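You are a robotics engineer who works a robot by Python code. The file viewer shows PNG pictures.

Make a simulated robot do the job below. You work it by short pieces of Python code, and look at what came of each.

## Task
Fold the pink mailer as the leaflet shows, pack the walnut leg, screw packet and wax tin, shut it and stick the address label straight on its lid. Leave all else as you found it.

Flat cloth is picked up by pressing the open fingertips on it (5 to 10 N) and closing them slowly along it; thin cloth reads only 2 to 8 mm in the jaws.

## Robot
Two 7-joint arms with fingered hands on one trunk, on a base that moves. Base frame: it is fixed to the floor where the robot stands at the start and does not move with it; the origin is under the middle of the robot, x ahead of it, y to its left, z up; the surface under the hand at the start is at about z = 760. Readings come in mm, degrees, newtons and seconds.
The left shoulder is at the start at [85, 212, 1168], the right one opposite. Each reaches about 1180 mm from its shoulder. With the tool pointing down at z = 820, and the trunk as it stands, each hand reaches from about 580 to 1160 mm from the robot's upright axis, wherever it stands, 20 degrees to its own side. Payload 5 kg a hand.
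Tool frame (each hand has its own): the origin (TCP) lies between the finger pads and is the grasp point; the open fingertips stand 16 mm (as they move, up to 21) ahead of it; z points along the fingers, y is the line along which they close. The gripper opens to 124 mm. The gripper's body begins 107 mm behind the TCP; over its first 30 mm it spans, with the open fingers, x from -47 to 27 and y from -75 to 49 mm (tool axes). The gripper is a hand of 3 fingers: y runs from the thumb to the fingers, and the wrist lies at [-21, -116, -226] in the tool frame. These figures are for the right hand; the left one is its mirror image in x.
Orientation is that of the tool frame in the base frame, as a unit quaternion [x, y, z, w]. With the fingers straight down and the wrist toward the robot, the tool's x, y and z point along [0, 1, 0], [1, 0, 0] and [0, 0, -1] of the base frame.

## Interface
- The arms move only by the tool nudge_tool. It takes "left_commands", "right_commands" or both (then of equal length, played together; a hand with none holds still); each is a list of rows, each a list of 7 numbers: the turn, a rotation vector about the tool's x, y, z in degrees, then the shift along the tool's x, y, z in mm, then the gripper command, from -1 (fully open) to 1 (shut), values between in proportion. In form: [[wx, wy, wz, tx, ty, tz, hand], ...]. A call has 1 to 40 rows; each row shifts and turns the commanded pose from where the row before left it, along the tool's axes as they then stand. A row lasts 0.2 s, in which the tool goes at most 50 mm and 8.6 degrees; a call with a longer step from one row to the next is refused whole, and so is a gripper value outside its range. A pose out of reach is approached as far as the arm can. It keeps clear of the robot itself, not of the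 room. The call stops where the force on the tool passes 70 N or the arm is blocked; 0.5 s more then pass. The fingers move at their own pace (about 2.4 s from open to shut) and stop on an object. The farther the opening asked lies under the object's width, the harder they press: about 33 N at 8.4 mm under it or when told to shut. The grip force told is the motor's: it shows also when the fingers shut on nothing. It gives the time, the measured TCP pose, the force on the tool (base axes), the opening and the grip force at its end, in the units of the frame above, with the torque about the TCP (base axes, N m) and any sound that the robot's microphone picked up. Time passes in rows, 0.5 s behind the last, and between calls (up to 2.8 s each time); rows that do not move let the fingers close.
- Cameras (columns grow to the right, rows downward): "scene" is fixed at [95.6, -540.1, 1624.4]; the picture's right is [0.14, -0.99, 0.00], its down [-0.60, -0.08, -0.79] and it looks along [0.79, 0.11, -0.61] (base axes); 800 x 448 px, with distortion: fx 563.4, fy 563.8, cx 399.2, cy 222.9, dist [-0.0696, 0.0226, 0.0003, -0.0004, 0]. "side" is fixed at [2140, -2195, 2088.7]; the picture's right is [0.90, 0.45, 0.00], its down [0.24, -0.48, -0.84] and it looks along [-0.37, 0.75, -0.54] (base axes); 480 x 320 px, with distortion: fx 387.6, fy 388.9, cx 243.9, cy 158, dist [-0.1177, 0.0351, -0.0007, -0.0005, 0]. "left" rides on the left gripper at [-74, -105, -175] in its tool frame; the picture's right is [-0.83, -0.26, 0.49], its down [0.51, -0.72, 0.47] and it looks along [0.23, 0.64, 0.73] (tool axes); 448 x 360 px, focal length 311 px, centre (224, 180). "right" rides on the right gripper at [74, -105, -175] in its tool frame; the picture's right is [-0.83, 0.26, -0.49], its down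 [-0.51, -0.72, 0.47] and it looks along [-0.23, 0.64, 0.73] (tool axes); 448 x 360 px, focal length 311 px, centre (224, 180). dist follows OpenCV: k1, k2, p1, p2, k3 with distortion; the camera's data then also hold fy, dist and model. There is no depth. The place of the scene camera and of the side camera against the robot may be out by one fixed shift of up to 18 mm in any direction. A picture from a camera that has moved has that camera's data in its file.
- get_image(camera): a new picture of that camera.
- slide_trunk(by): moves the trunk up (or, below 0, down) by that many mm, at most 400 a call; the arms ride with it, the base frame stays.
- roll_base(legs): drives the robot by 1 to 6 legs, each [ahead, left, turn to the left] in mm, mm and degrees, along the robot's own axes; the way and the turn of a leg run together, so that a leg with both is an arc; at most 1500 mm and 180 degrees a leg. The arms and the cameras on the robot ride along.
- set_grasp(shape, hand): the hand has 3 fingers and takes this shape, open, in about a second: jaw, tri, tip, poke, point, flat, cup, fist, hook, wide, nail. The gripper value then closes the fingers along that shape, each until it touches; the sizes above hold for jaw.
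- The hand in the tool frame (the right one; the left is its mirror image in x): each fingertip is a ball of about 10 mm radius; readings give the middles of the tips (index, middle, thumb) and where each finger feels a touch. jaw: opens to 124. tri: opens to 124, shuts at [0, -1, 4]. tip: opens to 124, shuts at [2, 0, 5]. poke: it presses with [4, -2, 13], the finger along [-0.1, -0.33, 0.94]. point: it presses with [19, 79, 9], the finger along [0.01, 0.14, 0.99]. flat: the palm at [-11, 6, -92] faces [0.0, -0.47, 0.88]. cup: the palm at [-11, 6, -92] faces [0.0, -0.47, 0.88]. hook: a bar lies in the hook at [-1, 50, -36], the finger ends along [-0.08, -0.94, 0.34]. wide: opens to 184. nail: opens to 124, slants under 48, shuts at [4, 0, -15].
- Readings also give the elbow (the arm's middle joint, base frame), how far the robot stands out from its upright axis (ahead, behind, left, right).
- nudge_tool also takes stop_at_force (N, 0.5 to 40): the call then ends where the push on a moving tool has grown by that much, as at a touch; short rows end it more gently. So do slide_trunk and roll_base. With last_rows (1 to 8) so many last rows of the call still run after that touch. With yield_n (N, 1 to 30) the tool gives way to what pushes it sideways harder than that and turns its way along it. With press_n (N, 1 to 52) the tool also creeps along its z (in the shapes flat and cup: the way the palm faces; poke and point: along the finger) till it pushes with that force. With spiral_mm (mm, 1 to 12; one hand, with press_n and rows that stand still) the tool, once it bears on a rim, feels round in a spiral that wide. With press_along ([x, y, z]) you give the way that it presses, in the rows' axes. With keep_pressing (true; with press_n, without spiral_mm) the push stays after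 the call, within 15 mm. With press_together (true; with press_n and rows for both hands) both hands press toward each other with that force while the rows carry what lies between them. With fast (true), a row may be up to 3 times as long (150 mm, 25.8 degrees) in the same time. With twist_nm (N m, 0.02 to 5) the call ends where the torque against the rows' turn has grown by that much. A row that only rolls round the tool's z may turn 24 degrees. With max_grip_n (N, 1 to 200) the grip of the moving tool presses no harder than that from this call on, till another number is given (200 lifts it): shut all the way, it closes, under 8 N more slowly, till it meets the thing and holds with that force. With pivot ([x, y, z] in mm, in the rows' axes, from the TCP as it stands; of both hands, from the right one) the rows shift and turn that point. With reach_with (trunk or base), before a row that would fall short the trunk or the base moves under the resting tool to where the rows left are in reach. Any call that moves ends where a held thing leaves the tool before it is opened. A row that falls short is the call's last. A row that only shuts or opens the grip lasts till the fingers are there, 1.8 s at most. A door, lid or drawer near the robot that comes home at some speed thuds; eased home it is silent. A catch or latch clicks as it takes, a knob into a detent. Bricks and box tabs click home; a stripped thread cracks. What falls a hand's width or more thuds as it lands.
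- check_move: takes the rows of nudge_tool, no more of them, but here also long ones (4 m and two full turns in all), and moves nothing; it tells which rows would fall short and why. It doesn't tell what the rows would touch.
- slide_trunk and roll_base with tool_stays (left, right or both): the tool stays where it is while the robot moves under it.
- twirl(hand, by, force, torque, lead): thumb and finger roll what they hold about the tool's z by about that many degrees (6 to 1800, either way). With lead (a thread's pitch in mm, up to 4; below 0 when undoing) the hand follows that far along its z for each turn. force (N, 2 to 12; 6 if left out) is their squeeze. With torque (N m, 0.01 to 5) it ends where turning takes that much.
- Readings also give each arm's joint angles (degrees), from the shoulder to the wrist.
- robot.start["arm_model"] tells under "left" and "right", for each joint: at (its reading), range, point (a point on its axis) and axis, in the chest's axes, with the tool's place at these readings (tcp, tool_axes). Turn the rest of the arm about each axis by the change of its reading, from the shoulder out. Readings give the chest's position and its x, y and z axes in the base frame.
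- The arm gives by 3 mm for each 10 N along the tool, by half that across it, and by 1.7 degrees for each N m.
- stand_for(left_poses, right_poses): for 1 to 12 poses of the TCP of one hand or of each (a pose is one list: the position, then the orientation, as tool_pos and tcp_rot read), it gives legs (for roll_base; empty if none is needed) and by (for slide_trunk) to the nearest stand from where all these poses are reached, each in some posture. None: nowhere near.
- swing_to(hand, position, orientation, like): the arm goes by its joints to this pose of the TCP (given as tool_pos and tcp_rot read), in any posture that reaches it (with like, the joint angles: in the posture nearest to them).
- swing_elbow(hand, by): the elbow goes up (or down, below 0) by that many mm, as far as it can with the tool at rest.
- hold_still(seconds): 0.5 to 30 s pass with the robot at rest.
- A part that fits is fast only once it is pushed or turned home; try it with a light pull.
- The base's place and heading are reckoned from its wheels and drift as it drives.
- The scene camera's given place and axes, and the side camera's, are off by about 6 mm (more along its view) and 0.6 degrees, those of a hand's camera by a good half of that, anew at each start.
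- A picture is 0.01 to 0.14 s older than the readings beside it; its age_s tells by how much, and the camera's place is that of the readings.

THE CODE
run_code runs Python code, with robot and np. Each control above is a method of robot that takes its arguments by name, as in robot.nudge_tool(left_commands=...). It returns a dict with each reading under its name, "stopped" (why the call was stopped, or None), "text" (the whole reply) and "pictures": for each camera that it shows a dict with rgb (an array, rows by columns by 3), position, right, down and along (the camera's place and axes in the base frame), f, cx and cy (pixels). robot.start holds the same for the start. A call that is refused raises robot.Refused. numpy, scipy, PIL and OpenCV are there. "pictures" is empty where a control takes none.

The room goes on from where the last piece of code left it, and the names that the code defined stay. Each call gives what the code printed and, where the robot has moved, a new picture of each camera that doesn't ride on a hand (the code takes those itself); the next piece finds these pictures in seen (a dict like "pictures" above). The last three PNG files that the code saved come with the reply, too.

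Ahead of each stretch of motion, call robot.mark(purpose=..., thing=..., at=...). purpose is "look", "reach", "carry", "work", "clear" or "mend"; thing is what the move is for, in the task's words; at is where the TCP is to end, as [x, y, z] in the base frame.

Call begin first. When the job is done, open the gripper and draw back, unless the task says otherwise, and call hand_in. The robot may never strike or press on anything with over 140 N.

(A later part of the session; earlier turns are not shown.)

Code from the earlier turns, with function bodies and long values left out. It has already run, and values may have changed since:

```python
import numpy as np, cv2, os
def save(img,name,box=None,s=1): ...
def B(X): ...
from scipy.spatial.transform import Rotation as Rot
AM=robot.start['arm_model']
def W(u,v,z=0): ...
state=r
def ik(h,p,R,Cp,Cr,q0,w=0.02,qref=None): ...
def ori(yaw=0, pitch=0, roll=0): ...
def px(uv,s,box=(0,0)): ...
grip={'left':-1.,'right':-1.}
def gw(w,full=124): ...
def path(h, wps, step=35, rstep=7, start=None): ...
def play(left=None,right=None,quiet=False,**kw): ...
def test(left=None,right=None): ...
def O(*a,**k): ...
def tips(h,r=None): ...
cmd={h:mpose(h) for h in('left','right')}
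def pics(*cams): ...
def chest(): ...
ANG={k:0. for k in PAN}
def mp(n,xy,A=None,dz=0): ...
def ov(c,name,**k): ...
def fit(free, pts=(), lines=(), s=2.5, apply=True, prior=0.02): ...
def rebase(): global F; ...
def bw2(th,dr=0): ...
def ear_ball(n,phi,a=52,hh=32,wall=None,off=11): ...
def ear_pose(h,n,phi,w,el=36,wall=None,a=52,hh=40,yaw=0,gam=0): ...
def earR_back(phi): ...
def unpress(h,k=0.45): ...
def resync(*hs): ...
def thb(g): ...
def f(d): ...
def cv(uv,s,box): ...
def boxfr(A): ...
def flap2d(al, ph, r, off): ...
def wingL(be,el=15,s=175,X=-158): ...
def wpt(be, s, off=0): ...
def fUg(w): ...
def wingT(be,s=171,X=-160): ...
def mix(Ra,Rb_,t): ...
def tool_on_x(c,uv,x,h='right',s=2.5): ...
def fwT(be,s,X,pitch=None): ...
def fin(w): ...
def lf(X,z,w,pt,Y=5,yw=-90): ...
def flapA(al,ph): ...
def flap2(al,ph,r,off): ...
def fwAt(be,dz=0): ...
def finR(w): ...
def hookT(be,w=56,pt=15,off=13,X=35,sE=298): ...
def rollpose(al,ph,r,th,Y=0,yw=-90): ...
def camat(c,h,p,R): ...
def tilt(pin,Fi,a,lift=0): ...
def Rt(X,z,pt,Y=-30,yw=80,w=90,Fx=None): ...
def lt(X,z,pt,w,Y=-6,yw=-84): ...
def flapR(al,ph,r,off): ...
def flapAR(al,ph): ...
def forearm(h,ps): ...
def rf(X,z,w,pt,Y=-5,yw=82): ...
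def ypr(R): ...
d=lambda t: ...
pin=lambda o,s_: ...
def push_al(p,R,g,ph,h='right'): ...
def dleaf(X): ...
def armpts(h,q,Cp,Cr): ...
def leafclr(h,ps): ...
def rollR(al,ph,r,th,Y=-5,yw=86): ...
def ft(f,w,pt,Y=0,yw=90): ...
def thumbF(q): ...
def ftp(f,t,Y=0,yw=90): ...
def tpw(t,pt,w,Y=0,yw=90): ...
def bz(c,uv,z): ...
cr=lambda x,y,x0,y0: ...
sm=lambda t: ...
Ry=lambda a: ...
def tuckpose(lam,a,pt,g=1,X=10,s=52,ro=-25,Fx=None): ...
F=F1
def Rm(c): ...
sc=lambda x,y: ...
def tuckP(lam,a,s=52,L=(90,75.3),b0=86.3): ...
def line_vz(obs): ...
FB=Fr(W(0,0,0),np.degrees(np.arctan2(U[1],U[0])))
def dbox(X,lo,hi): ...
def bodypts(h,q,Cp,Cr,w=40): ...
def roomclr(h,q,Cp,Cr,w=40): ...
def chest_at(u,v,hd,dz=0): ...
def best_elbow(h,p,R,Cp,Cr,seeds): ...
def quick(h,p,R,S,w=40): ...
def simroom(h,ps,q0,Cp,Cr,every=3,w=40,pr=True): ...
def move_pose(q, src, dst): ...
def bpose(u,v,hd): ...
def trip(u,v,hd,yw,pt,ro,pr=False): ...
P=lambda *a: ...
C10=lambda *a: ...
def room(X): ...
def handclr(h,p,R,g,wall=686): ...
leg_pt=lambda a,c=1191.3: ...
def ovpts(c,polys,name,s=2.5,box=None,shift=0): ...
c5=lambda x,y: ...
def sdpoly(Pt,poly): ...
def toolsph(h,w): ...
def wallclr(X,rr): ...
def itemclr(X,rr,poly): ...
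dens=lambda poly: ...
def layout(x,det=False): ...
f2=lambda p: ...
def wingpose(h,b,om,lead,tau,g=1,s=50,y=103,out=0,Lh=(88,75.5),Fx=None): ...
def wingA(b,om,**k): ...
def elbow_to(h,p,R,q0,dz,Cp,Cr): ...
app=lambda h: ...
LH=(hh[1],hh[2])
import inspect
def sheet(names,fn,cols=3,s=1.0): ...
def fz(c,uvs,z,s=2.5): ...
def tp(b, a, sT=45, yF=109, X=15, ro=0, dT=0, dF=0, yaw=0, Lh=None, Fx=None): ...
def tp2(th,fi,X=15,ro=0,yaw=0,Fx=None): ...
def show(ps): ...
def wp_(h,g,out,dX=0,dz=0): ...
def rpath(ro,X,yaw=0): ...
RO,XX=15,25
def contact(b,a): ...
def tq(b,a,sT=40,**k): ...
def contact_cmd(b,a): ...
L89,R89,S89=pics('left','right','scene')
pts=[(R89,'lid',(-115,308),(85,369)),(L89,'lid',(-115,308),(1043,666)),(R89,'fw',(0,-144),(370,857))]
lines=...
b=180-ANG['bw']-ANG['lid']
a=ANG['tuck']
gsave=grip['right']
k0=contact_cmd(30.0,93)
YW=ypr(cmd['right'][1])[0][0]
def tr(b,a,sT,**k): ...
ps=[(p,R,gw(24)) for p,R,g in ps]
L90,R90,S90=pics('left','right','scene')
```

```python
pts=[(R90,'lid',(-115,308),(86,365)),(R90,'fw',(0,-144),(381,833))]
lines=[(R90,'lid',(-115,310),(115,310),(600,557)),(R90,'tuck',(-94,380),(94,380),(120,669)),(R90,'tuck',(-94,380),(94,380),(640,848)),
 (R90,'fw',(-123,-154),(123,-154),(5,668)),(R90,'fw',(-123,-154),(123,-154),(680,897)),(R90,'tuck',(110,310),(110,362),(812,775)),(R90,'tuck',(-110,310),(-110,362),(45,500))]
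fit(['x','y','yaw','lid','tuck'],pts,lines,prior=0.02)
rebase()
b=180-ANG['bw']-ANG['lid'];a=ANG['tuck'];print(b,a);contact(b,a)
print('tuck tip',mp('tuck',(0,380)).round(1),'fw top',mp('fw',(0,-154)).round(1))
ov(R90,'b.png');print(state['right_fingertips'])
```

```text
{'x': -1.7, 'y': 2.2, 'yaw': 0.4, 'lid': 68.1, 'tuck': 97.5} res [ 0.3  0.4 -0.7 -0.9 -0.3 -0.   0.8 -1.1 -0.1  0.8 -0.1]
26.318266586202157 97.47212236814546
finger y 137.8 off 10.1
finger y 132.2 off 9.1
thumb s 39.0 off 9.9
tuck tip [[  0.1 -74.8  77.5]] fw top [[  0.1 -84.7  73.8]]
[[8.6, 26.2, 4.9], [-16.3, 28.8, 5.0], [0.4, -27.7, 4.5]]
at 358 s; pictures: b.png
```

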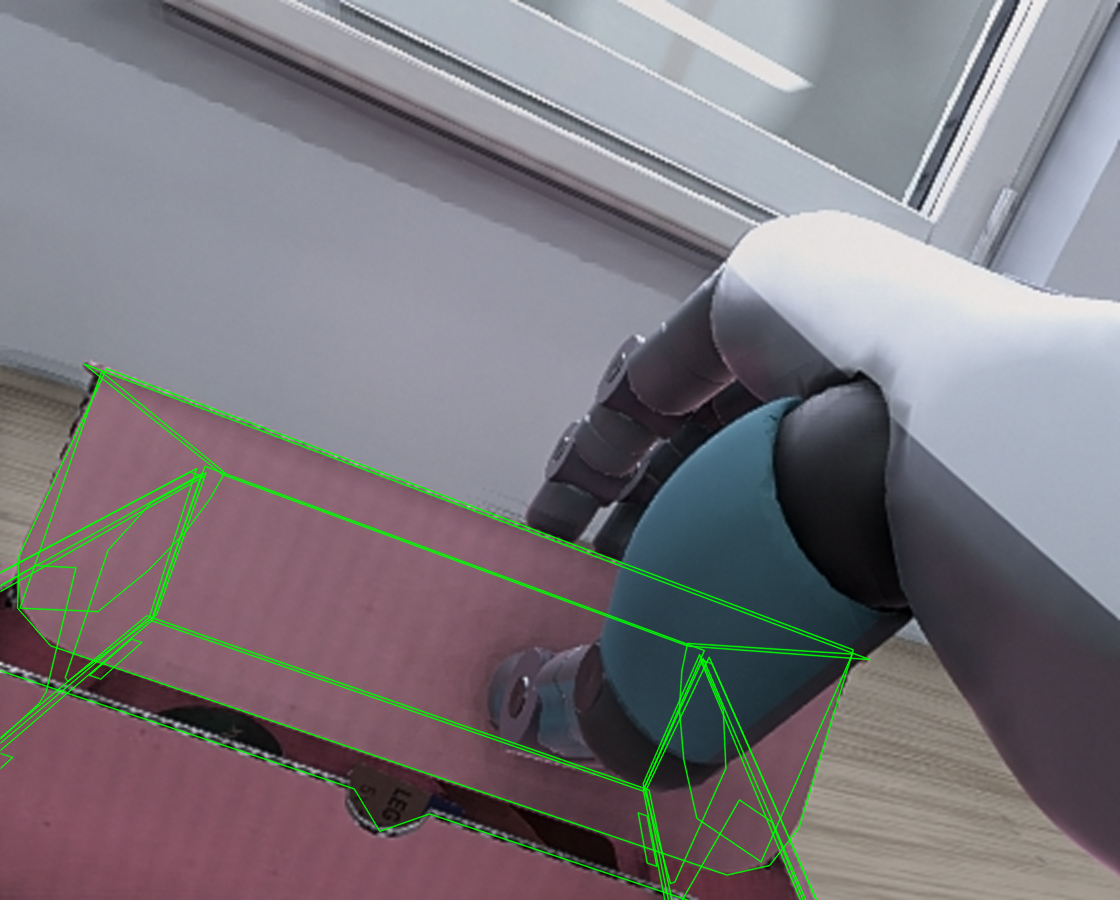

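```python
p0,R0=cmd['right'];H=F.w((0,LH[0],LH[1]));ax=F.R[:,0]
def about(d):
    Q=Rot.from_rotvec(ax*np.radians(d)).as_matrix();return (H+Q@(p0-H),Q@R0,grip['right'])
ps=[about(d) for d in(2,4,6)]
def lidp(b,pt,w,y=131,off=10,X=42,yaw=None):
    # middle fingertip on the lid
    rb=np.radians(b);ball=np.array([X,LH[0]-y*np.cos(rb)+off*np.sin(rb),LH[1]+y*np.sin(rb)+off*np.cos(rb)])
    R=F.R@ori(YW if yaw is None else yaw,pt)@Ry(RO);return (F.w(ball)-R@np.array([-16,w/2+10,5.]),R,gw(w))
ps+=[lidp(b,pt,w,y=y,X=44) for b,pt,w,y in((20,39,44,133),(19,32,48,133),(17,25,48,133),(14.5,18,48,133),(12,13,48,133),(9.5,10,48,133),(7,10,48,133),(4.5,10,48,133))]
show(ps)
for p,R,g in ps: print('thumb',F.l(p+R@thb(g)).round(), end='; ')
print(simroom('right',ps,state['right_joint angles'],*chest(),every=3))
```

```text
[ 27.7 -57.  126.6] (array([-3.9, 41.3]), array([-0.22,  0.65, -0.73])) w 24.0
[ 27.7 -58.6 121.7] (array([-4.1, 43.3]), array([-0.22,  0.68, -0.7 ])) w 24.0
[ 27.7 -60.2 116.6] (array([-4.2, 45.3]), array([-0.22,  0.7 , -0.68])) w 24.0
[ 28.1 -67.3 117.6] (array([-3.4, 39. ]), array([-0.22,  0.62, -0.75])) w 44.0
[ 27.9 -71.3 118.2] (array([-3.4, 32. ]), array([-0.23,  0.53, -0.82])) w 48.0
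[ 27.8 -74.1 118.1] (array([-3.4, 25. ]), array([-0.23,  0.42, -0.88])) w 48.0
[ 27.8 -76.6 116.9] (array([-3.4, 18. ]), array([-0.24,  0.31, -0.92])) w 48.0
[ 27.8 -78.4 114.4] (array([-3.4, 13. ]), array([-0.25,  0.23, -0.94])) w 48.0
[ 27.8 -79.8 110.6] (array([-3.4, 10. ]), array([-0.25,  0.18, -0.95])) w 48.0
[ 27.8 -81.  104.9] (array([-3.4, 10. ]), array([-0.25,  0.18, -0.95])) w 48.0
[ 27.8 -82.1  99.2] (array([-3.4, 10. ]), array([-0.25,  0.18, -0.95])) w 48.0
thumb [ 26. -72. 109.]; thumb [ 26. -73. 103.]; thumb [ 26. -74.  98.]; thumb [ 26. -91.  94.]; thumb [ 25. -99.  97.]; thumb [  25. -104.  100.]; thumb [  25. -109.  103.]; thumb [  25. -112.  103.]; thumb [  25. -113.  101.]; thumb [  25. -115.   95.]; thumb [  25. -116.   89.];    0 [1636.0, 224.0, 889.0] [92, 38, -94, 128, -20, -93, 105] 0.0 elbow [2088.0, -53.0, 1015.0] {}
   3 [1634.0, 213.0, 880.0] [91, 39, -94, 129, -18, -93, 105] 0.0 elbow [2089.0, -55.0, 1012.0] {}
   6 [1632.0, 204.0, 879.0] [94, 40, -85, 129, 10, -90, 103] 0.0 elbow [2098.0, -51.0, 1035.0] {}
   9 [1631.0, 200.0, 867.0] [94, 40, -83, 128, 20, -88, 102] 0.0 elbow [2100.0, -51.0, 1037.0] {}
   10 [1631.0, 199.0, 861.0] [93, 40, -83, 127, 19, -87, 102] 0.0 elbow [2100.0, -53.0, 1034.0] {}
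(array([ 93.16938545,  40.15228586, -82.94360918, 127.36893436,
        19.00548592, -87.37394256, 102.3228955 ]), {'leaf': 361, 'gus': 477, 'sill': 411, 'wall': 442, 'bench': 113, 'disp': 576})
at 358 s; pictures: none, as the robot has not moved
```

```python
robot.mark(purpose='work',thing='mailer lid',at=ps[-1][0].tolist())
r=play(right=ps[:8],max_grip_n=10)
print(tips('right').round(1))
L91,R91,S91=pics('left','right','scene')
ANG['lid']=180-ANG['bw']-12;ANG['tuck']=92
ov(R91,'a.png');save(R91,'b.png',s=2.5);save(S91,'c.png',box=(420,80,600,200),s=6)
```

```text
>> right_touch: [-, [-21.2, 34.9, 15.1], -]
left pos [-217.2 -182.5  163.7] cmd [-216.8 -182.8  165.1] rot err 0.3 F [-0.1  0.   0. ] w 40.4 gf 0.2 q [56, 67, -67, 141, -43, -82, 134]
right pos [ 27.2 -78.3 113.9] cmd [ 27.8 -78.4 114.4] rot err 0.4 F [-1.   1.8  2.9] w 48.2 gf 0.1 q [94, 40, -83, 129, 16, -89, 102]
[[  18.8  -46.3  117.9]
 [  44.2  -41.   114.6]
 [  24.5 -109.4  103.9]]
at 360 s; pictures: scene, side, a.png, b.png, c.png
```

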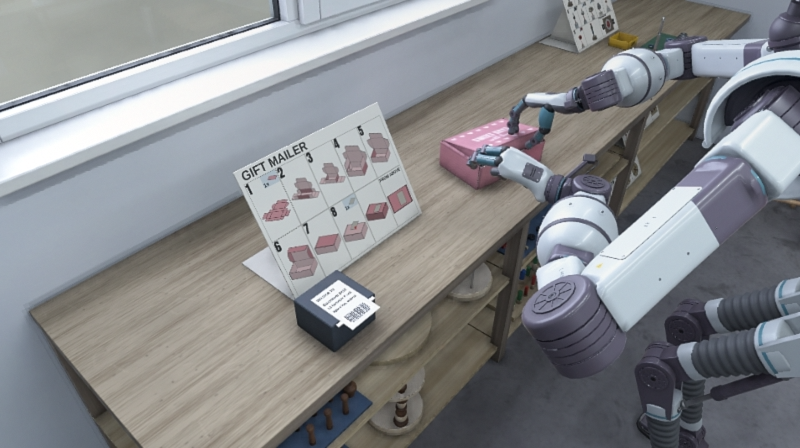

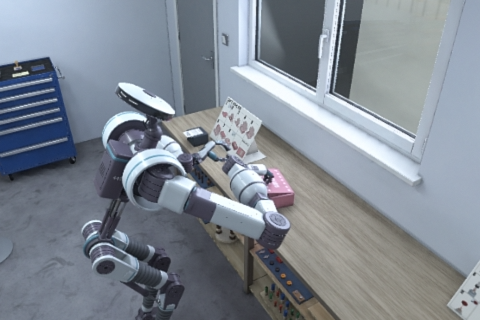

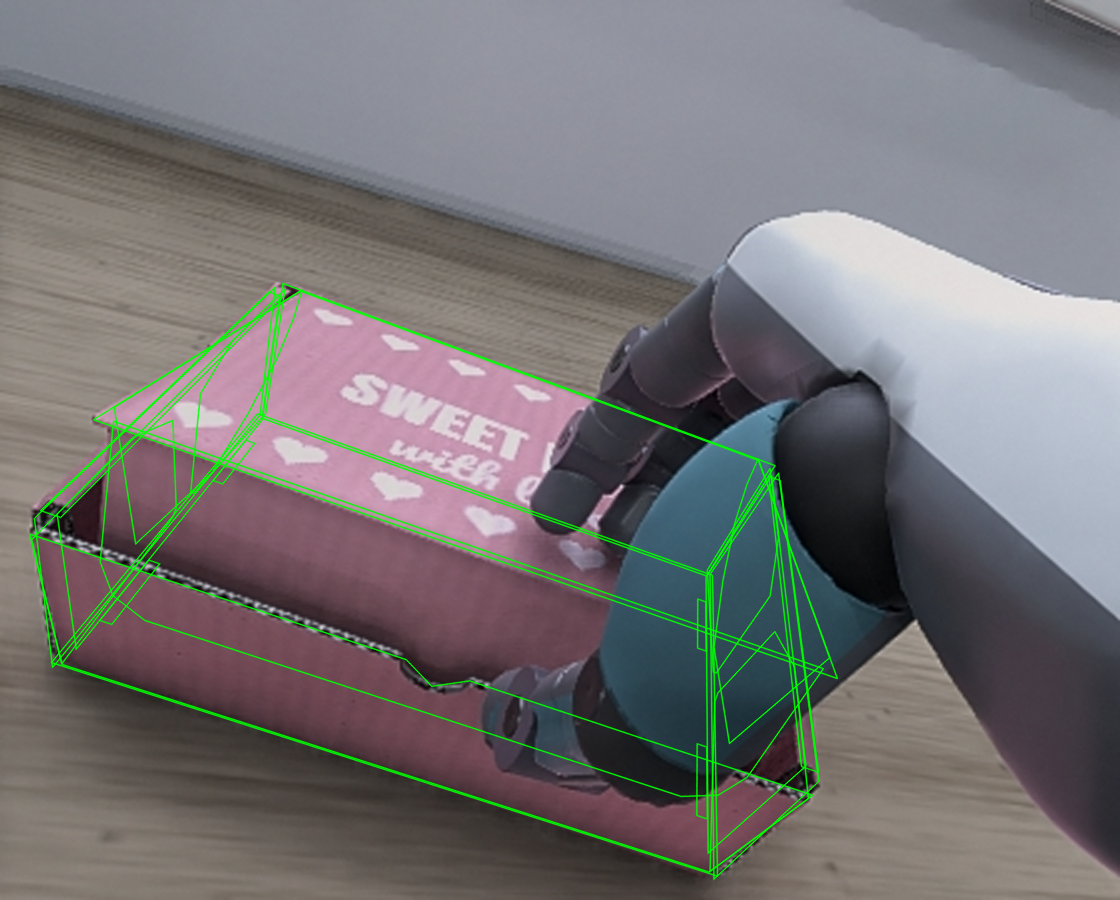

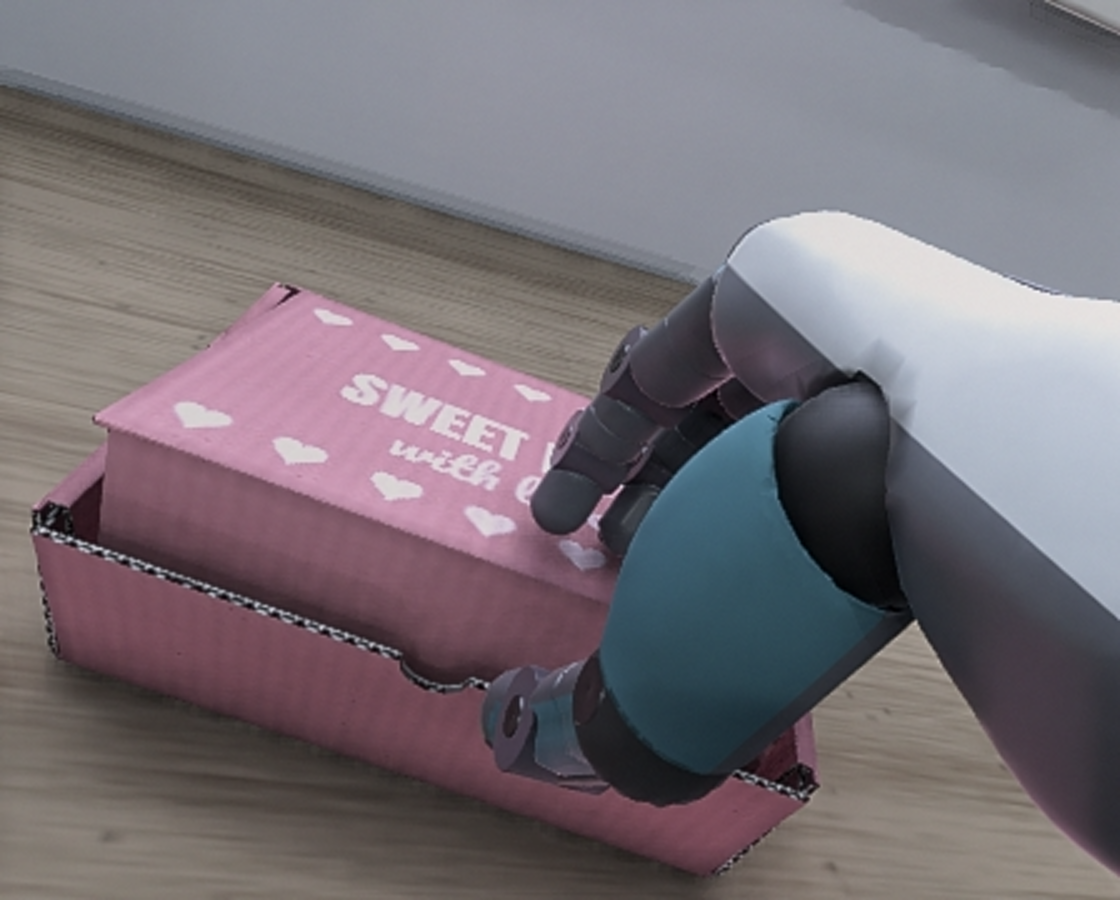

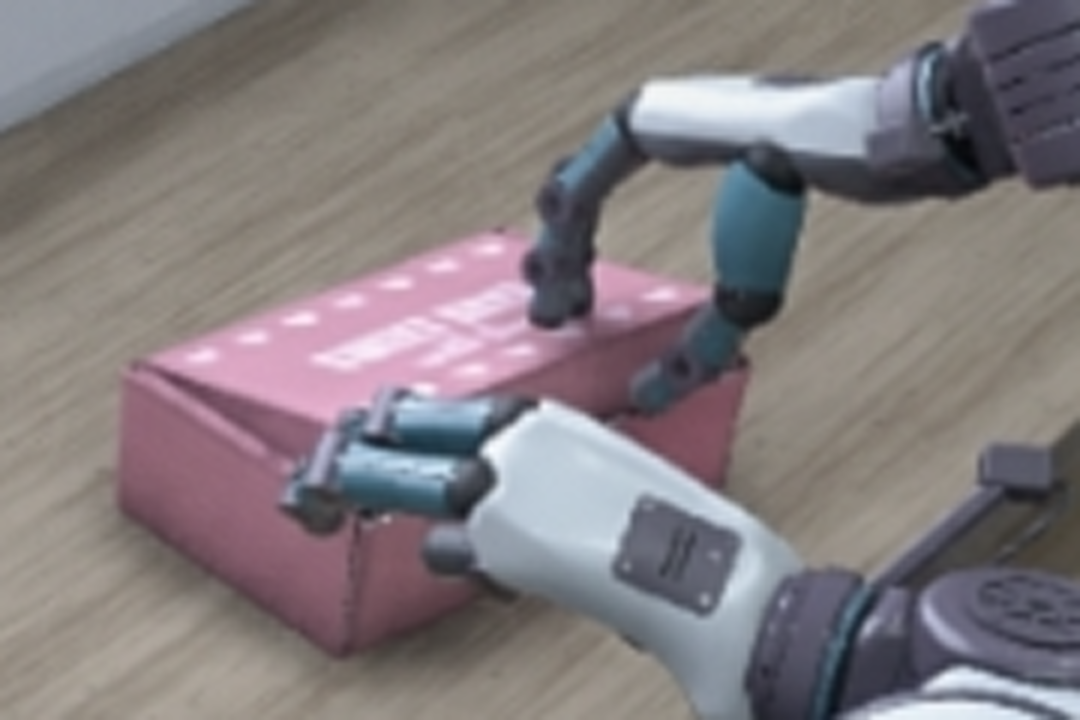

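```python
ps=[lidp(b,10,48,y=133,X=44) for b in(10,8,6,4,2,0.5,-1)]
robot.mark(purpose='work',thing='mailer lid',at=ps[-1][0].tolist())
r=play(right=ps,stop_at_force=12)
print(tips('right').round(1))
L92,R92,S92=pics('left','right','scene')
ANG['lid']=180-ANG['bw']-0;ANG['tuck']=85
ov(R92,'a.png');save(R92,'b.png',s=2.5);save(S92,'c.png',box=(420,80,600,200),s=6)
```

```text
>> right_touch: [-, [-21.8, 30.8, 14.9], -]
left pos [-217.2 -182.7  164. ] cmd [-216.8 -182.8  165.1] rot err 0.3 F [0.3 1.3 0.2] w 40.4 gf 0.0 q [56, 67, -67, 141, -43, -82, 134]
right pos [ 27.  -84.   86.3] cmd [ 27.8 -83.4  86.5] rot err 0.6 F [-0.3  0.6  3.1] w 46.8 gf 0.1 q [92, 40, -84, 127, 17, -87, 102]
[[  18.5  -51.9   88.7]
 [  43.6  -50.1   85.2]
 [  24.3 -115.6   77.8]]
at 362 s; pictures: scene, side, a.png, b.png, c.png
```

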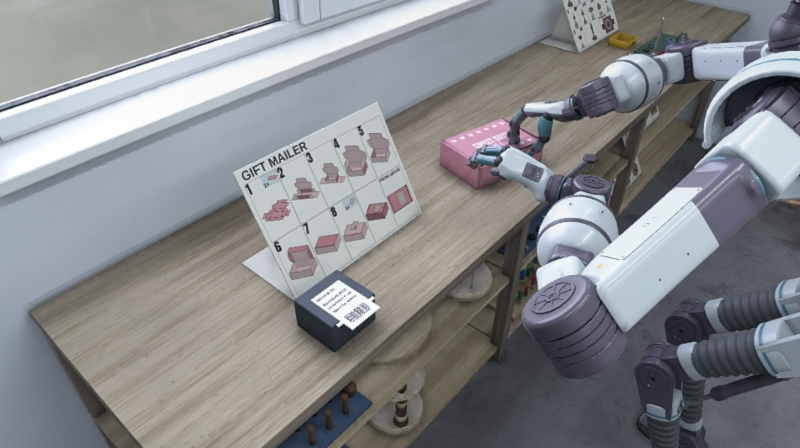

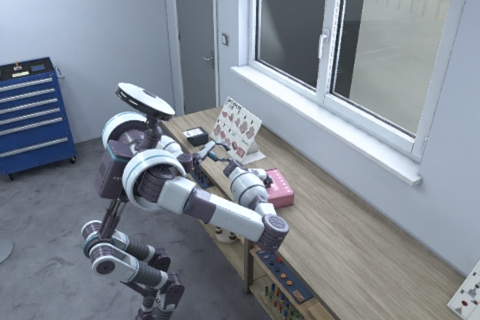

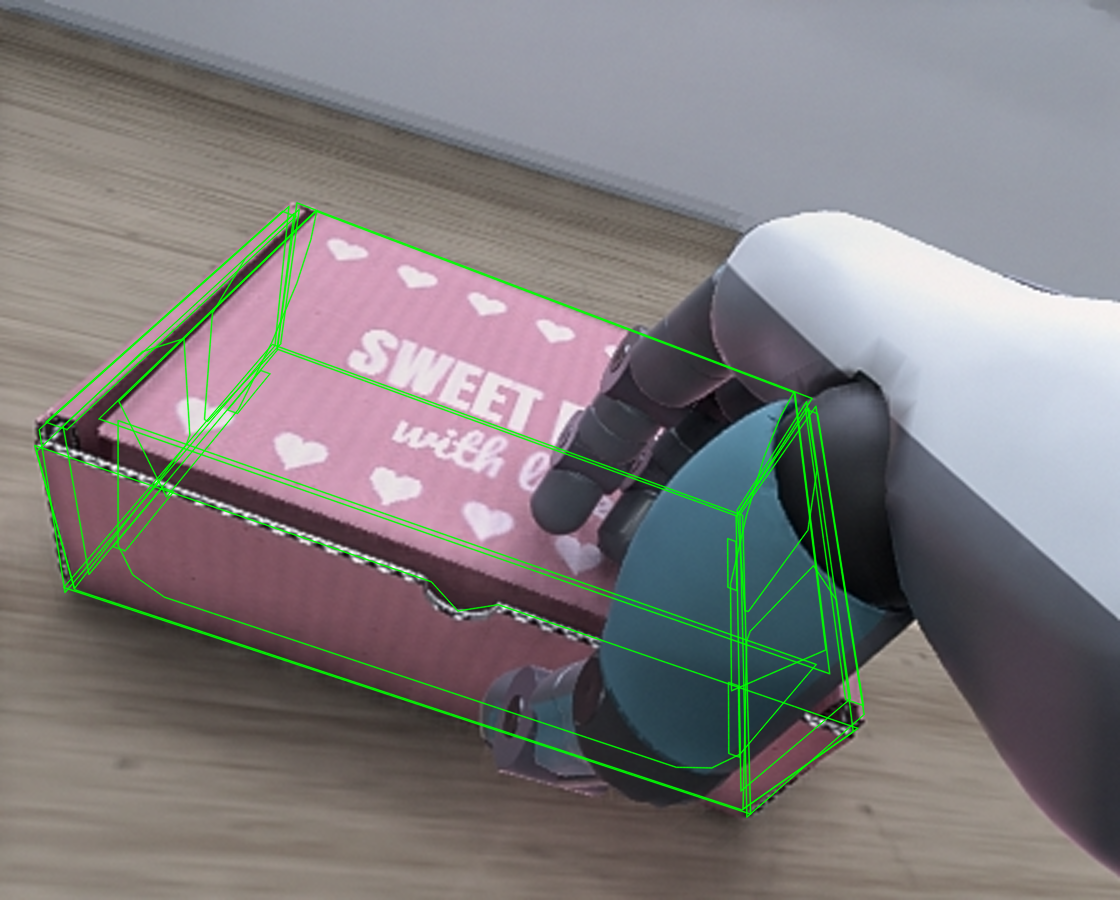

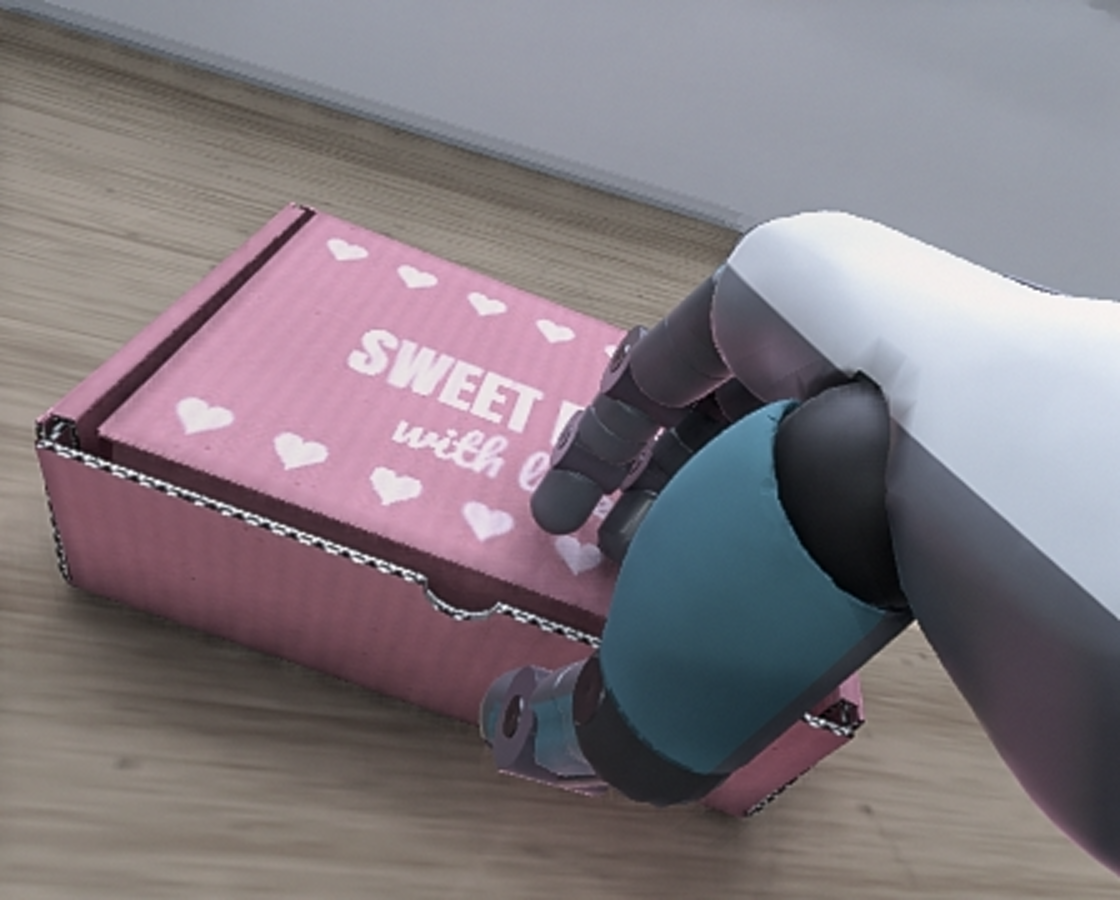

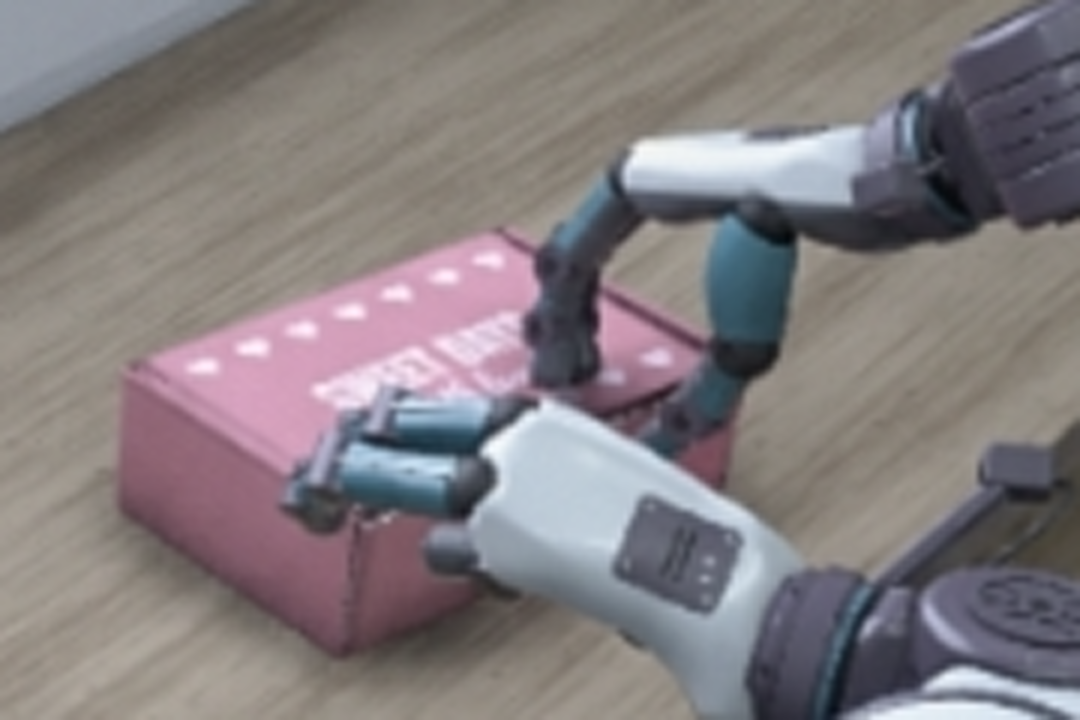

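```python
ps=[lidp(b,10,48,y=133,X=44) for b in(-1.8,-2.6,-3.4,-4.2)]
robot.mark(purpose='work',thing='mailer lid',at=ps[-1][0].tolist())
r=play(right=ps,stop_at_force=7)
print(tips('right').round(1))
R93,S93=pics('right','scene')
save(R93,'b.png',s=2.5);save(S93,'c.png',box=(420,80,600,200),s=6)
```

```text
STOPPED: stopped in row 4 (right hand): the force on the tool changed by as much as was asked; the commanded pose now lies on the row's line, as far along as the tool got
>> right_touch: [-, [-21.2, 31.4, 15.3], -]
left pos [-217.  -183.   164.2] cmd [-216.8 -182.8  165.1] rot err 0.3 F [-0.4  0.1  0.8] w 40.4 gf 0.1 q [56, 67, -67, 141, -43, -82, 134]
right pos [ 27.5 -82.8  86.7] cmd [ 27.5 -82.8  86.7] rot err 0.0 F [-0.9 -1.1  4.1] w 46.8 gf 0.1 q [92, 40, -83, 127, 16, -88, 102]
[[  19.   -50.7   89.3]
 [  43.5  -48.4   84.1]
 [  24.8 -114.3   78.1]]
at 363 s; pictures: scene, side, b.png, c.png
```

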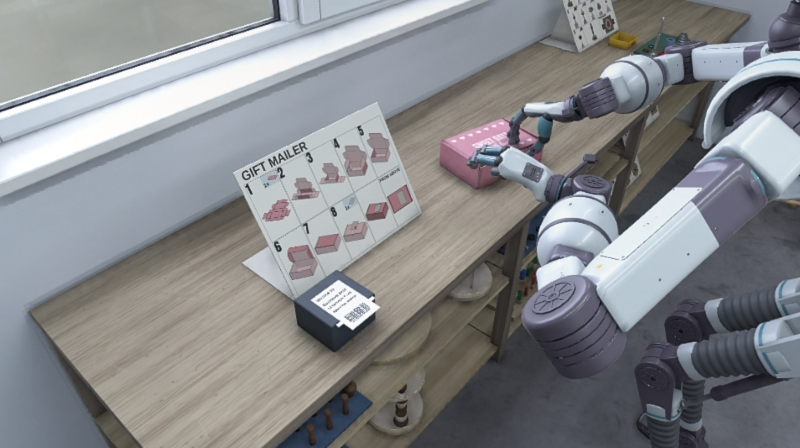

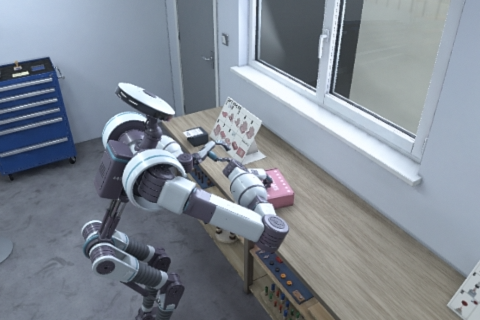

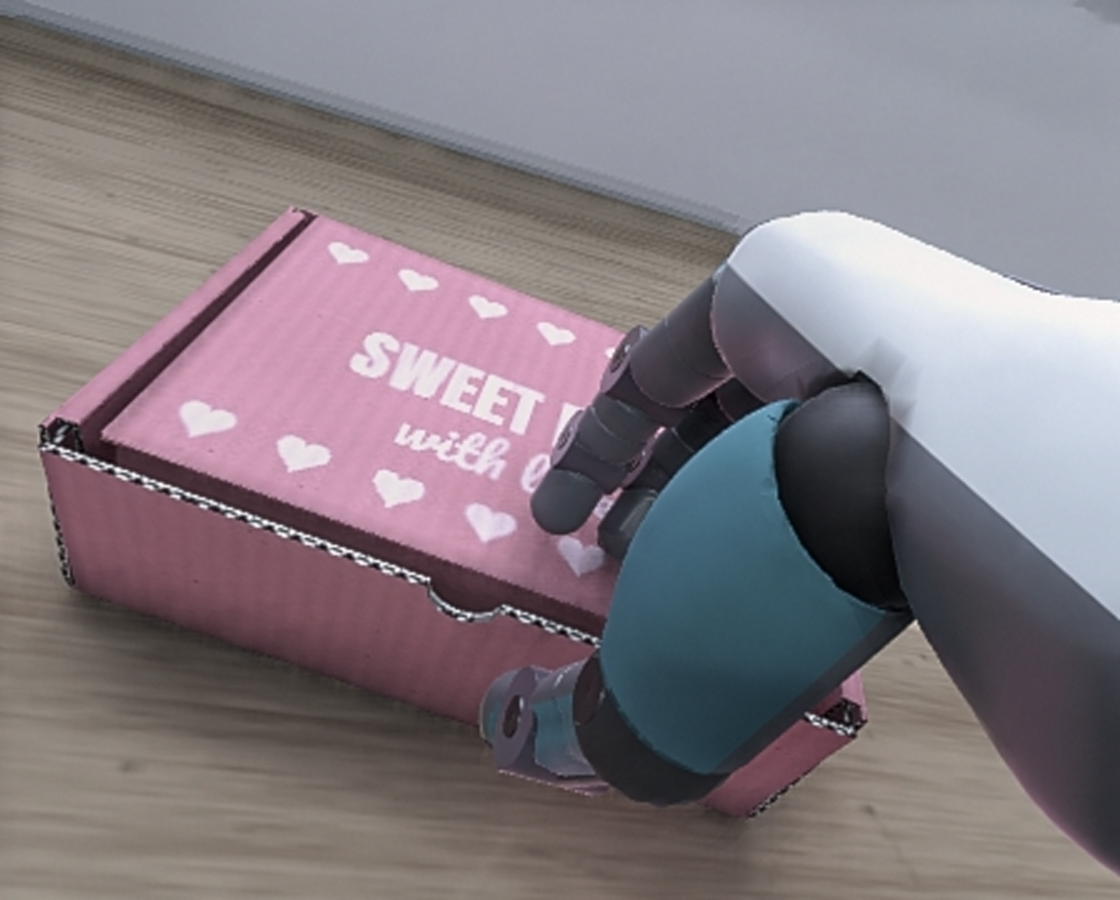

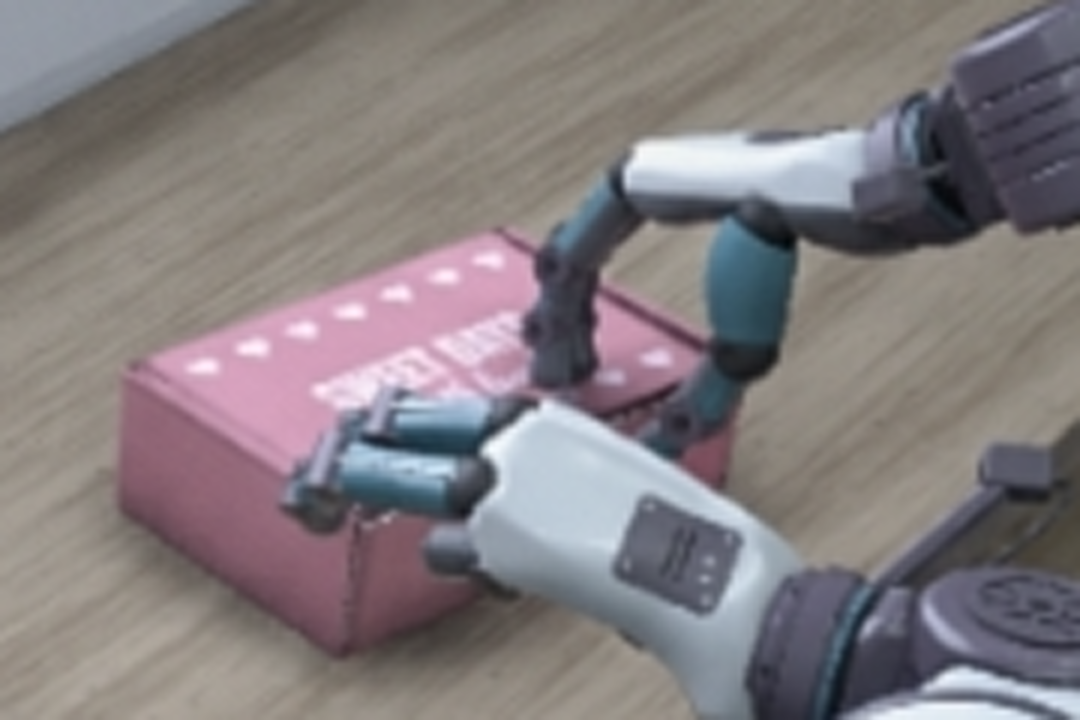

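```python
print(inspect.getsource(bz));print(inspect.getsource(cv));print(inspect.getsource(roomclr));print(room);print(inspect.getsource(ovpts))
uvs=[cv(u,9,(280,255,400,360)) for u in[(275,406),(527,222),(905,467),(655,682)]]
for z in(842,848): print(z,bz(S93,uvs,z))
# drift from the mailer seen in the scene picture
cs=[cv(u,6,(420,80,600,200)) for u in[(122,507),(345,657)]]
print(bz(S93,cs,760),B(F.w((-127,81,-2))),B(F.w((-127,-81,-2))))
cs=[cv(u,6,(420,80,600,200)) for u in[(122,369),(497,227)]]
print(bz(S93,cs,839),B(F.w((-127,82,77))),B(F.w((124,85,77))))
print(B(F.o),F.ang)
```

```text
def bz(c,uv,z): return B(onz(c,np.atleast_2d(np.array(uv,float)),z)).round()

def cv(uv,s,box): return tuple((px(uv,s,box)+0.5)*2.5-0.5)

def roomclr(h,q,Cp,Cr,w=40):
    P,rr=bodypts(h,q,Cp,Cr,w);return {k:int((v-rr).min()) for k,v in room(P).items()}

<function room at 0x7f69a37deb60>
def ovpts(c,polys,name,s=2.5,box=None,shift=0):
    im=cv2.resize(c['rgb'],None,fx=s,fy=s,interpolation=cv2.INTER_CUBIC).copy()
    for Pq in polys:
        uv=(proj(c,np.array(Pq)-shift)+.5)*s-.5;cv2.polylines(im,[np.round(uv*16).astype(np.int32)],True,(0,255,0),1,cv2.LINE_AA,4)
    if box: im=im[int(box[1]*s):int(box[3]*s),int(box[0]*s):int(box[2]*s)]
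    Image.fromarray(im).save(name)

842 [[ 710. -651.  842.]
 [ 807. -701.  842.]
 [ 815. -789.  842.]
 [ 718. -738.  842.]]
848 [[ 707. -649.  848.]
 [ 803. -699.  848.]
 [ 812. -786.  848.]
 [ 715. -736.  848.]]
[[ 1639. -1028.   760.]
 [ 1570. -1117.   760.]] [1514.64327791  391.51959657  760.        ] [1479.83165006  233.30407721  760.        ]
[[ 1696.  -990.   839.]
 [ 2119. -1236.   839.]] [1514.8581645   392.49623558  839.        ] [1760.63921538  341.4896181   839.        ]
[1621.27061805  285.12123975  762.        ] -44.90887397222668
at 363 s; pictures: none, as the robot has not moved
```

```python
uvs=[px(u,9,(280,255,400,360)) for u in[(275,406),(527,222),(905,467),(655,682)]]
for z in(842,848): print(z,bz(S93,uvs,z).tolist())
print('disp bottom',bz(S93,[px(u,9,(280,255,400,360)) for u in[(157,628),(490,873),(858,575)]],760).tolist())
for z in(835,840,845): print('disp top',z,bz(S93,[px(u,9,(280,255,400,360)) for u in[(128,408),(478,652),(855,350),(515,130)]],z).tolist())
cs=[px(u,6,(420,80,600,200)) for u in[(122,507),(345,657)]]
print(bz(S93,cs,760).tolist(),B(F.w((-127,81,-2))).round(),B(F.w((-127,-81,-2))).round())
cs=[px(u,6,(420,80,600,200)) for u in[(122,369),(497,227)]]
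print(bz(S93,cs,839).tolist(),B(F.w((-127,82,77))).round(),B(F.w((124,85,77))).round())
```

```text
842 [[840.0, 210.0, 842.0], [916.0, 211.0, 842.0], [916.0, 97.0, 842.0], [838.0, 95.0, 842.0]]
848 [[837.0, 206.0, 848.0], [912.0, 206.0, 848.0], [912.0, 93.0, 848.0], [835.0, 91.0, 848.0]]
disp bottom [[825.0, 244.0, 760.0], [826.0, 137.0, 760.0], [942.0, 136.0, 760.0]]
disp top 835 [[823.0, 239.0, 835.0], [824.0, 133.0, 835.0], [940.0, 134.0, 835.0], [941.0, 240.0, 835.0]]
disp top 840 [[820.0, 235.0, 840.0], [821.0, 129.0, 840.0], [936.0, 130.0, 840.0], [937.0, 236.0, 840.0]]
disp top 845 [[817.0, 231.0, 845.0], [819.0, 126.0, 845.0], [932.0, 127.0, 845.0], [933.0, 232.0, 845.0]]
[[1508.0, 401.0, 760.0], [1473.0, 247.0, 760.0]] [1515.  392.  760.] [1480.  233.  760.]
[[1501.0, 401.0, 839.0], [1744.0, 347.0, 839.0]] [1515.  392.  839.] [1761.  341.  839.]
at 363 s; pictures: none, as the robot has not moved
```

```python
def LP(u,v,z,pt,yaw=0,g=0,ro=0): return (W(u,v,z),FB.R@ori(yaw,pt)@Ry(ro),g)
for pt,yaw in((70,0),(80,0),(70,20),(60,0),(70,35)):
    ps=path('left',[LP(1050,60,960,40,yaw,gw(50)),LP(892,30,880,50,yaw,gw(50)),LP(892,105,833,pt,yaw,gw(40))])
    print('pt',pt,'yaw',yaw,len(ps));print(simroom('left',ps,state['left_joint angles'],*chest(),every=6))
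    test(left=ps)
```

```text
pt 70 yaw 0 19
   0 [1338.0, 144.0, 930.0] [56, 74, -67, 143, -41, -79, 134] 0.0 elbow [937.0, -277.0, 1063.0] {}
   6 [1146.0, 88.0, 950.0] [55, 110, -70, 140, -49, -53, 148] 0.0 elbow [923.0, -406.0, 1328.0] {}
   12 [971.0, 45.0, 920.0] [66, 116, -88, 121, -81, -45, 171] 0.0 elbow [937.0, -466.0, 1349.0] {}
   18 [892.0, 105.0, 833.0] [120, 96, -146, 96, -89, -73, 171] 6.6 elbow [906.0, -394.0, 1173.0] {'disp': 29}
(array([ 119.69159359,   96.4257844 , -146.        ,   95.86532624,
        -88.94276478,  -72.66952781,  171.        ]), {'leaf': 227, 'gus': 291, 'sill': 509, 'wall': 552, 'bench': 71, 'disp': 29})
check(19 rows): every row is in reach
left fingertips at the last pose, as now bent (base frame): [[824.0, -382.0, 857.0], [804.0, -370.0, 858.0], [805.0, -396.0, 801.0]]
pt 80 yaw 0 21
   0 [1338.0, 144.0, 930.0] [56, 74, -67, 143, -41, -79, 134] 0.0 elbow [937.0, -277.0, 1063.0] {}
   6 [1146.0, 88.0, 950.0] [55, 110, -70, 140, -49, -53, 148] 0.0 elbow [923.0, -406.0, 1328.0] {}
   12 [971.0, 45.0, 920.0] [66, 116, -88, 121, -81, -45, 171] 0.0 elbow [937.0, -466.0, 1349.0] {}
   18 [892.0, 75.0, 852.0] [102, 101, -129, 100, -90, -71, 171] 6.5 elbow [907.0, -425.0, 1199.0] {'disp': 57}
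   20 [892.0, 105.0, 833.0] [-12, 85, -16, 91, -90, -85, 171] 8.1 elbow [909.0, -370.0, 1140.0] {'bench': 58, 'disp': 26}
(array([-12.10366413,  84.88656174, -16.39458275,  90.66065047,
       -89.67486507, -84.97988105, 171.        ]), {'leaf': 227, 'gus': 291, 'sill': 509, 'wall': 552, 'bench': 58, 'disp': 26})
check(21 rows): every row is in reach
left fingertips at the last pose, as now bent (base frame): [[821.0, -386.0, 859.0], [801.0, -374.0, 860.0], [808.0, -392.0, 800.0]]
pt 70 yaw 20 19
   0 [1338.0, 144.0, 930.0] [56, 73, -66, 143, -40, -82, 133] 0.0 elbow [941.0, -273.0, 1054.0] {}
   6 [1146.0, 88.0, 950.0] [62, 104, -74, 143, -33, -65, 135] 8.9 elbow [912.0, -397.0, 1280.0] {}
   12 [971.0, 45.0, 920.0] [62, 114, -84, 131, -48, -58, 146] 0.0 elbow [932.0, -446.0, 1344.0] {}
   18 [892.0, 105.0, 833.0] [62, 92, -93, 103, -67, -84, 160] 0.0 elbow [906.0, -352.0, 1186.0] {'bench': 65, 'disp': 28}
(array([ 62.21849655,  92.06503986, -93.16177412, 102.5209042 ,
       -67.39802516, -83.64387962, 159.51272246]), {'leaf': 227, 'gus': 290, 'sill': 510, 'wall': 553, 'bench': 65, 'disp': 28})
check(19 rows): left hand would fall short: row 3, 4, 6 (row 3: joint 4 at its end (1 is at the shoulder); short by 34.0 mm and 4.0 degrees; another posture of the arm reaches the last pose; with reach_with the robot looks for a place from which the rows are in reach)
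left fingertips at the last pose, as now bent (base frame): [[820.0, -377.0, 857.0], [797.0, -372.0, 858.0], [807.0, -397.0, 801.0]]
pt 60 yaw 0 19
   0 [1338.0, 144.0, 930.0] [56, 74, -67, 143, -41, -79, 134] 0.0 elbow [937.0, -277.0, 1063.0] {}
   6 [1146.0, 88.0, 950.0] [55, 110, -70, 140, -49, -53, 148] 0.0 elbow [923.0, -406.0, 1328.0] {}
   12 [971.0, 45.0, 920.0] [66, 116, -88, 121, -81, -45, 171] 0.0 elbow [937.0, -466.0, 1349.0] {}
   18 [892.0, 105.0, 833.0] [112, 102, -133, 100, -90, -56, 171] 5.3 elbow [909.0, -433.0, 1187.0] {'disp': 32}
(array([ 112.4884447 ,  101.50735019, -132.87546659,  100.0668877 ,
        -89.97651915,  -56.47150027,  171.        ]), {'leaf': 222, 'gus': 291, 'sill': 509, 'wall': 552, 'bench': 84, 'disp': 32})
check(19 rows): every row is in reach
left fingertips at the last pose, as now bent (base frame): [[826.0, -378.0, 854.0], [806.0, -366.0, 855.0], [802.0, -401.0, 803.0]]
pt 70 yaw 35 19
   0 [1338.0, 144.0, 930.0] [56, 72, -66, 143, -39, -83, 132] 0.3 elbow [944.0, -269.0, 1047.0] {}
   6 [1146.0, 88.0, 950.0] [66, 98, -75, 143, -26, -77, 130] 24.3 elbow [906.0, -371.0, 1233.0] {}
   12 [971.0, 45.0, 920.0] [71, 109, -87, 136, -29, -72, 130] 0.0 elbow [919.0, -442.0, 1297.0] {}
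   18 [892.0, 105.0, 833.0] [68, 89, -97, 107, -53, -92, 147] 0.0 elbow [908.0, -338.0, 1167.0] {'bench': 54, 'disp': 27}
(array([ 68.34754487,  89.20006463, -96.56755692, 107.327266  ,
       -53.38502791, -91.7370242 , 146.574732  ]), {'leaf': 227, 'gus': 289, 'sill': 511, 'wall': 553, 'bench': 54, 'disp': 27})
check(19 rows): left hand would fall short: row 2, 3, 4, 5 (row 2: joint 4 at its end (1 is at the shoulder); short by 11.0 mm and 2.0 degrees; another posture of the arm reaches the last pose; with reach_with the robot looks for a place from which the rows are in reach)
left fingertips at the last pose, as now bent (base frame): [[817.0, -374.0, 856.0], [794.0, -376.0, 857.0], [810.0, -397.0, 801.0]]
at 363 s; pictures: scene, side
```

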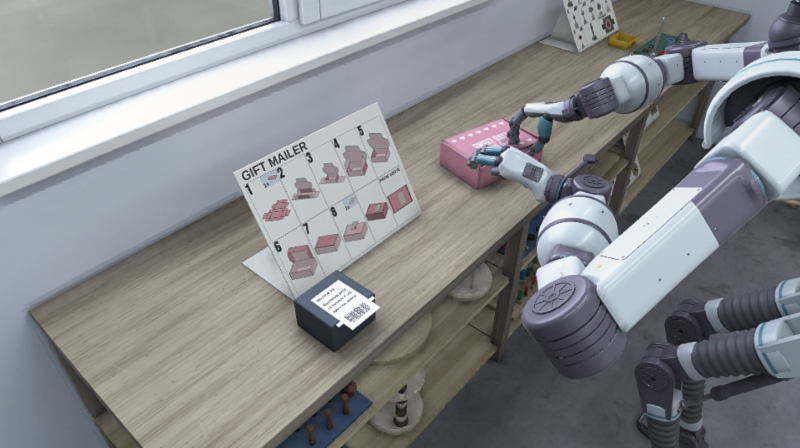

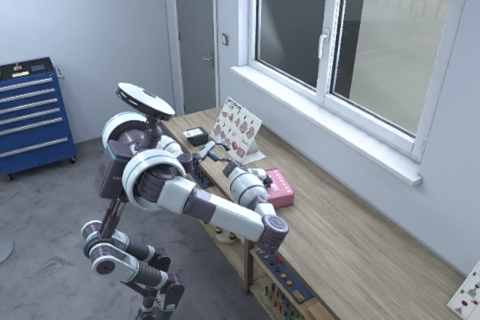

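```python
print(state['robot x, y, heading'],B(np.r_[state['robot x, y, heading'][:2],0]))
```

```text
[1093.9, -1243.9, 55.5] [1590.9328854  -461.34257788    0.        ]
at 363 s; pictures: none, as the robot has not moved
```

```python
def margin(h,q):
    lo,hi=np.array(AM[h]['range']).T;return np.minimum(q-lo,hi-q).min()
def best(h,p,R,Cp,Cr,q0):
    # walk along the self-motion from q0, keep the largest margin to the limits
    lo,hi=np.array(AM[h]['range']).T;q,ep,er=ik(h,p,R,Cp,Cr,q0);out=[(margin(h,q) if ep<1 else -ep,q)]
    for k in(0,2):
      for sg in(1,-1):
        qq=q.copy()
        for _ in range(8):
            ref=qq.copy();ref[k]+=sg*15;qq,ep,er=ik(h,p,R,Cp,Cr,qq,qref=ref);out.append((margin(h,qq) if ep<1 else -ep,qq.copy()))
    return max(out,key=lambda t:t[0])
print(np.array(AM['left']['range']).tolist())
pick=LP(892,105,833,75);lift=LP(892,80,900,65);mid=LP(1250,120,930,60,-6)
place=(F.w((18,-36,108)),O(0,60),1);pressR=(F.w((18,45,92)),O(70,0),0)
for u,v,hd in((1591,-461,55.5),(1591,-600,55.5),(1450,-560,55.5),(1450,-620,55.5),(1350,-580,55.5),(1500,-560,70),(1591,-560,75),(1591,-461,80)):
    Cp,Cr=chest_at(u,v,hd);s=''
    q=np.array([60,70,-70,120,-40,-80,130.])
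    for nm,P_ in(('pick',pick),('lift',lift),('mid',mid),('place',place)):
        m,q=best('left',P_[0],P_[1],Cp,Cr,q);s+=' %s %d %s'%(nm,m,q.round().astype(int).tolist())
    m,q=best('right',pressR[0],pressR[1],Cp,Cr,state['right_joint angles']);s+=' R %d %s'%(m,q.round().astype(int).tolist())
    print(u,v,hd,s)
```

```text
[[-66.0, 170.0], [-23.0, 147.0], [-147.0, 147.0], [2.0, 144.0], [-164.0, 164.0], [-115.0, 115.0], [-172.0, 172.0]]
1591 -461 55.5  pick -7 [115, 92, -146, 94, -86, -83, 171] lift -6 [98, 106, -118, 106, -90, -61, 171] mid 6 [99, 92, -116, 137, -66, -62, 130] place 24 [52, 32, -58, 120, -53, -54, 80] R 50 [95, 36, -70, 93, 76, -59, -8]
1591 -600 55.5  pick -7 [34, 79, -46, 83, -90, -64, 171] lift -4 [139, 97, -146, 95, -88, -49, 171] mid 20 [97, 81, -102, 123, -55, -55, 129] place 41 [58, 24, -49, 102, -49, -40, 80] R 47 [111, 25, -90, 63, 101, -49, -28]
1450 -560 55.5  pick 9 [25, 80, -42, 99, -90, -69, 162] lift 13 [89, 95, -105, 112, -79, -60, 158] mid 11 [96, 68, -104, 133, -48, -71, 113] place 43 [86, 20, -89, 99, -43, -71, 99] R 61 [106, 39, -82, 72, 100, -54, -34]
1450 -620 55.5  pick 9 [40, 76, -52, 93, -90, -63, 163] lift 14 [100, 90, -112, 107, -76, -56, 158] mid 18 [105, 64, -111, 126, -44, -70, 118] place 41 [90, 18, -90, 90, -41, -66, 103] R 54 [109, 31, -84, 56, 106, -55, -43]
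1350 -580 55.5  pick 23 [25, 71, -36, 105, -89, -62, 149] lift 24 [23, 88, -37, 120, -70, -62, 143] mid 13 [32, 27, -25, 130, -38, -40, 56] place 30 [83, 8, -83, 86, -45, -67, 95] R 55 [107, 41, -82, 63, 108, -57, -47]
1500 -560 70  pick 4 [86, 69, -100, 90, -90, -65, 168] lift 10 [48, 77, -48, 104, -90, -39, 161] mid 18 [69, 56, -68, 126, -46, -48, 99] place 33 [86, 10, -91, 94, -44, -61, 99] R 60 [97, 56, -70, 84, 92, -54, -24]
1591 -560 75  pick -6 [91, 64, -103, 81, -90, -62, 171] lift -2 [96, 75, -99, 93, -90, -44, 171] mid 23 [103, 59, -106, 120, -53, -51, 124] place 37 [85, 15, -89, 97, -46, -54, 100] R 56 [90, 55, -61, 88, 82, -57, -15]
1591 -461 80  pick -5 [101, 66, -120, 88, -90, -69, 171] lift -3 [115, 76, -125, 100, -90, -51, 171] mid 14 [117, 58, -127, 129, -57, -60, 128] place 36 [67, 14, -78, 108, -50, -48, 83] R 36 [65, 65, -36, 108, 73, -60, -4]
at 363 s; pictures: none, as the robot has not moved
```

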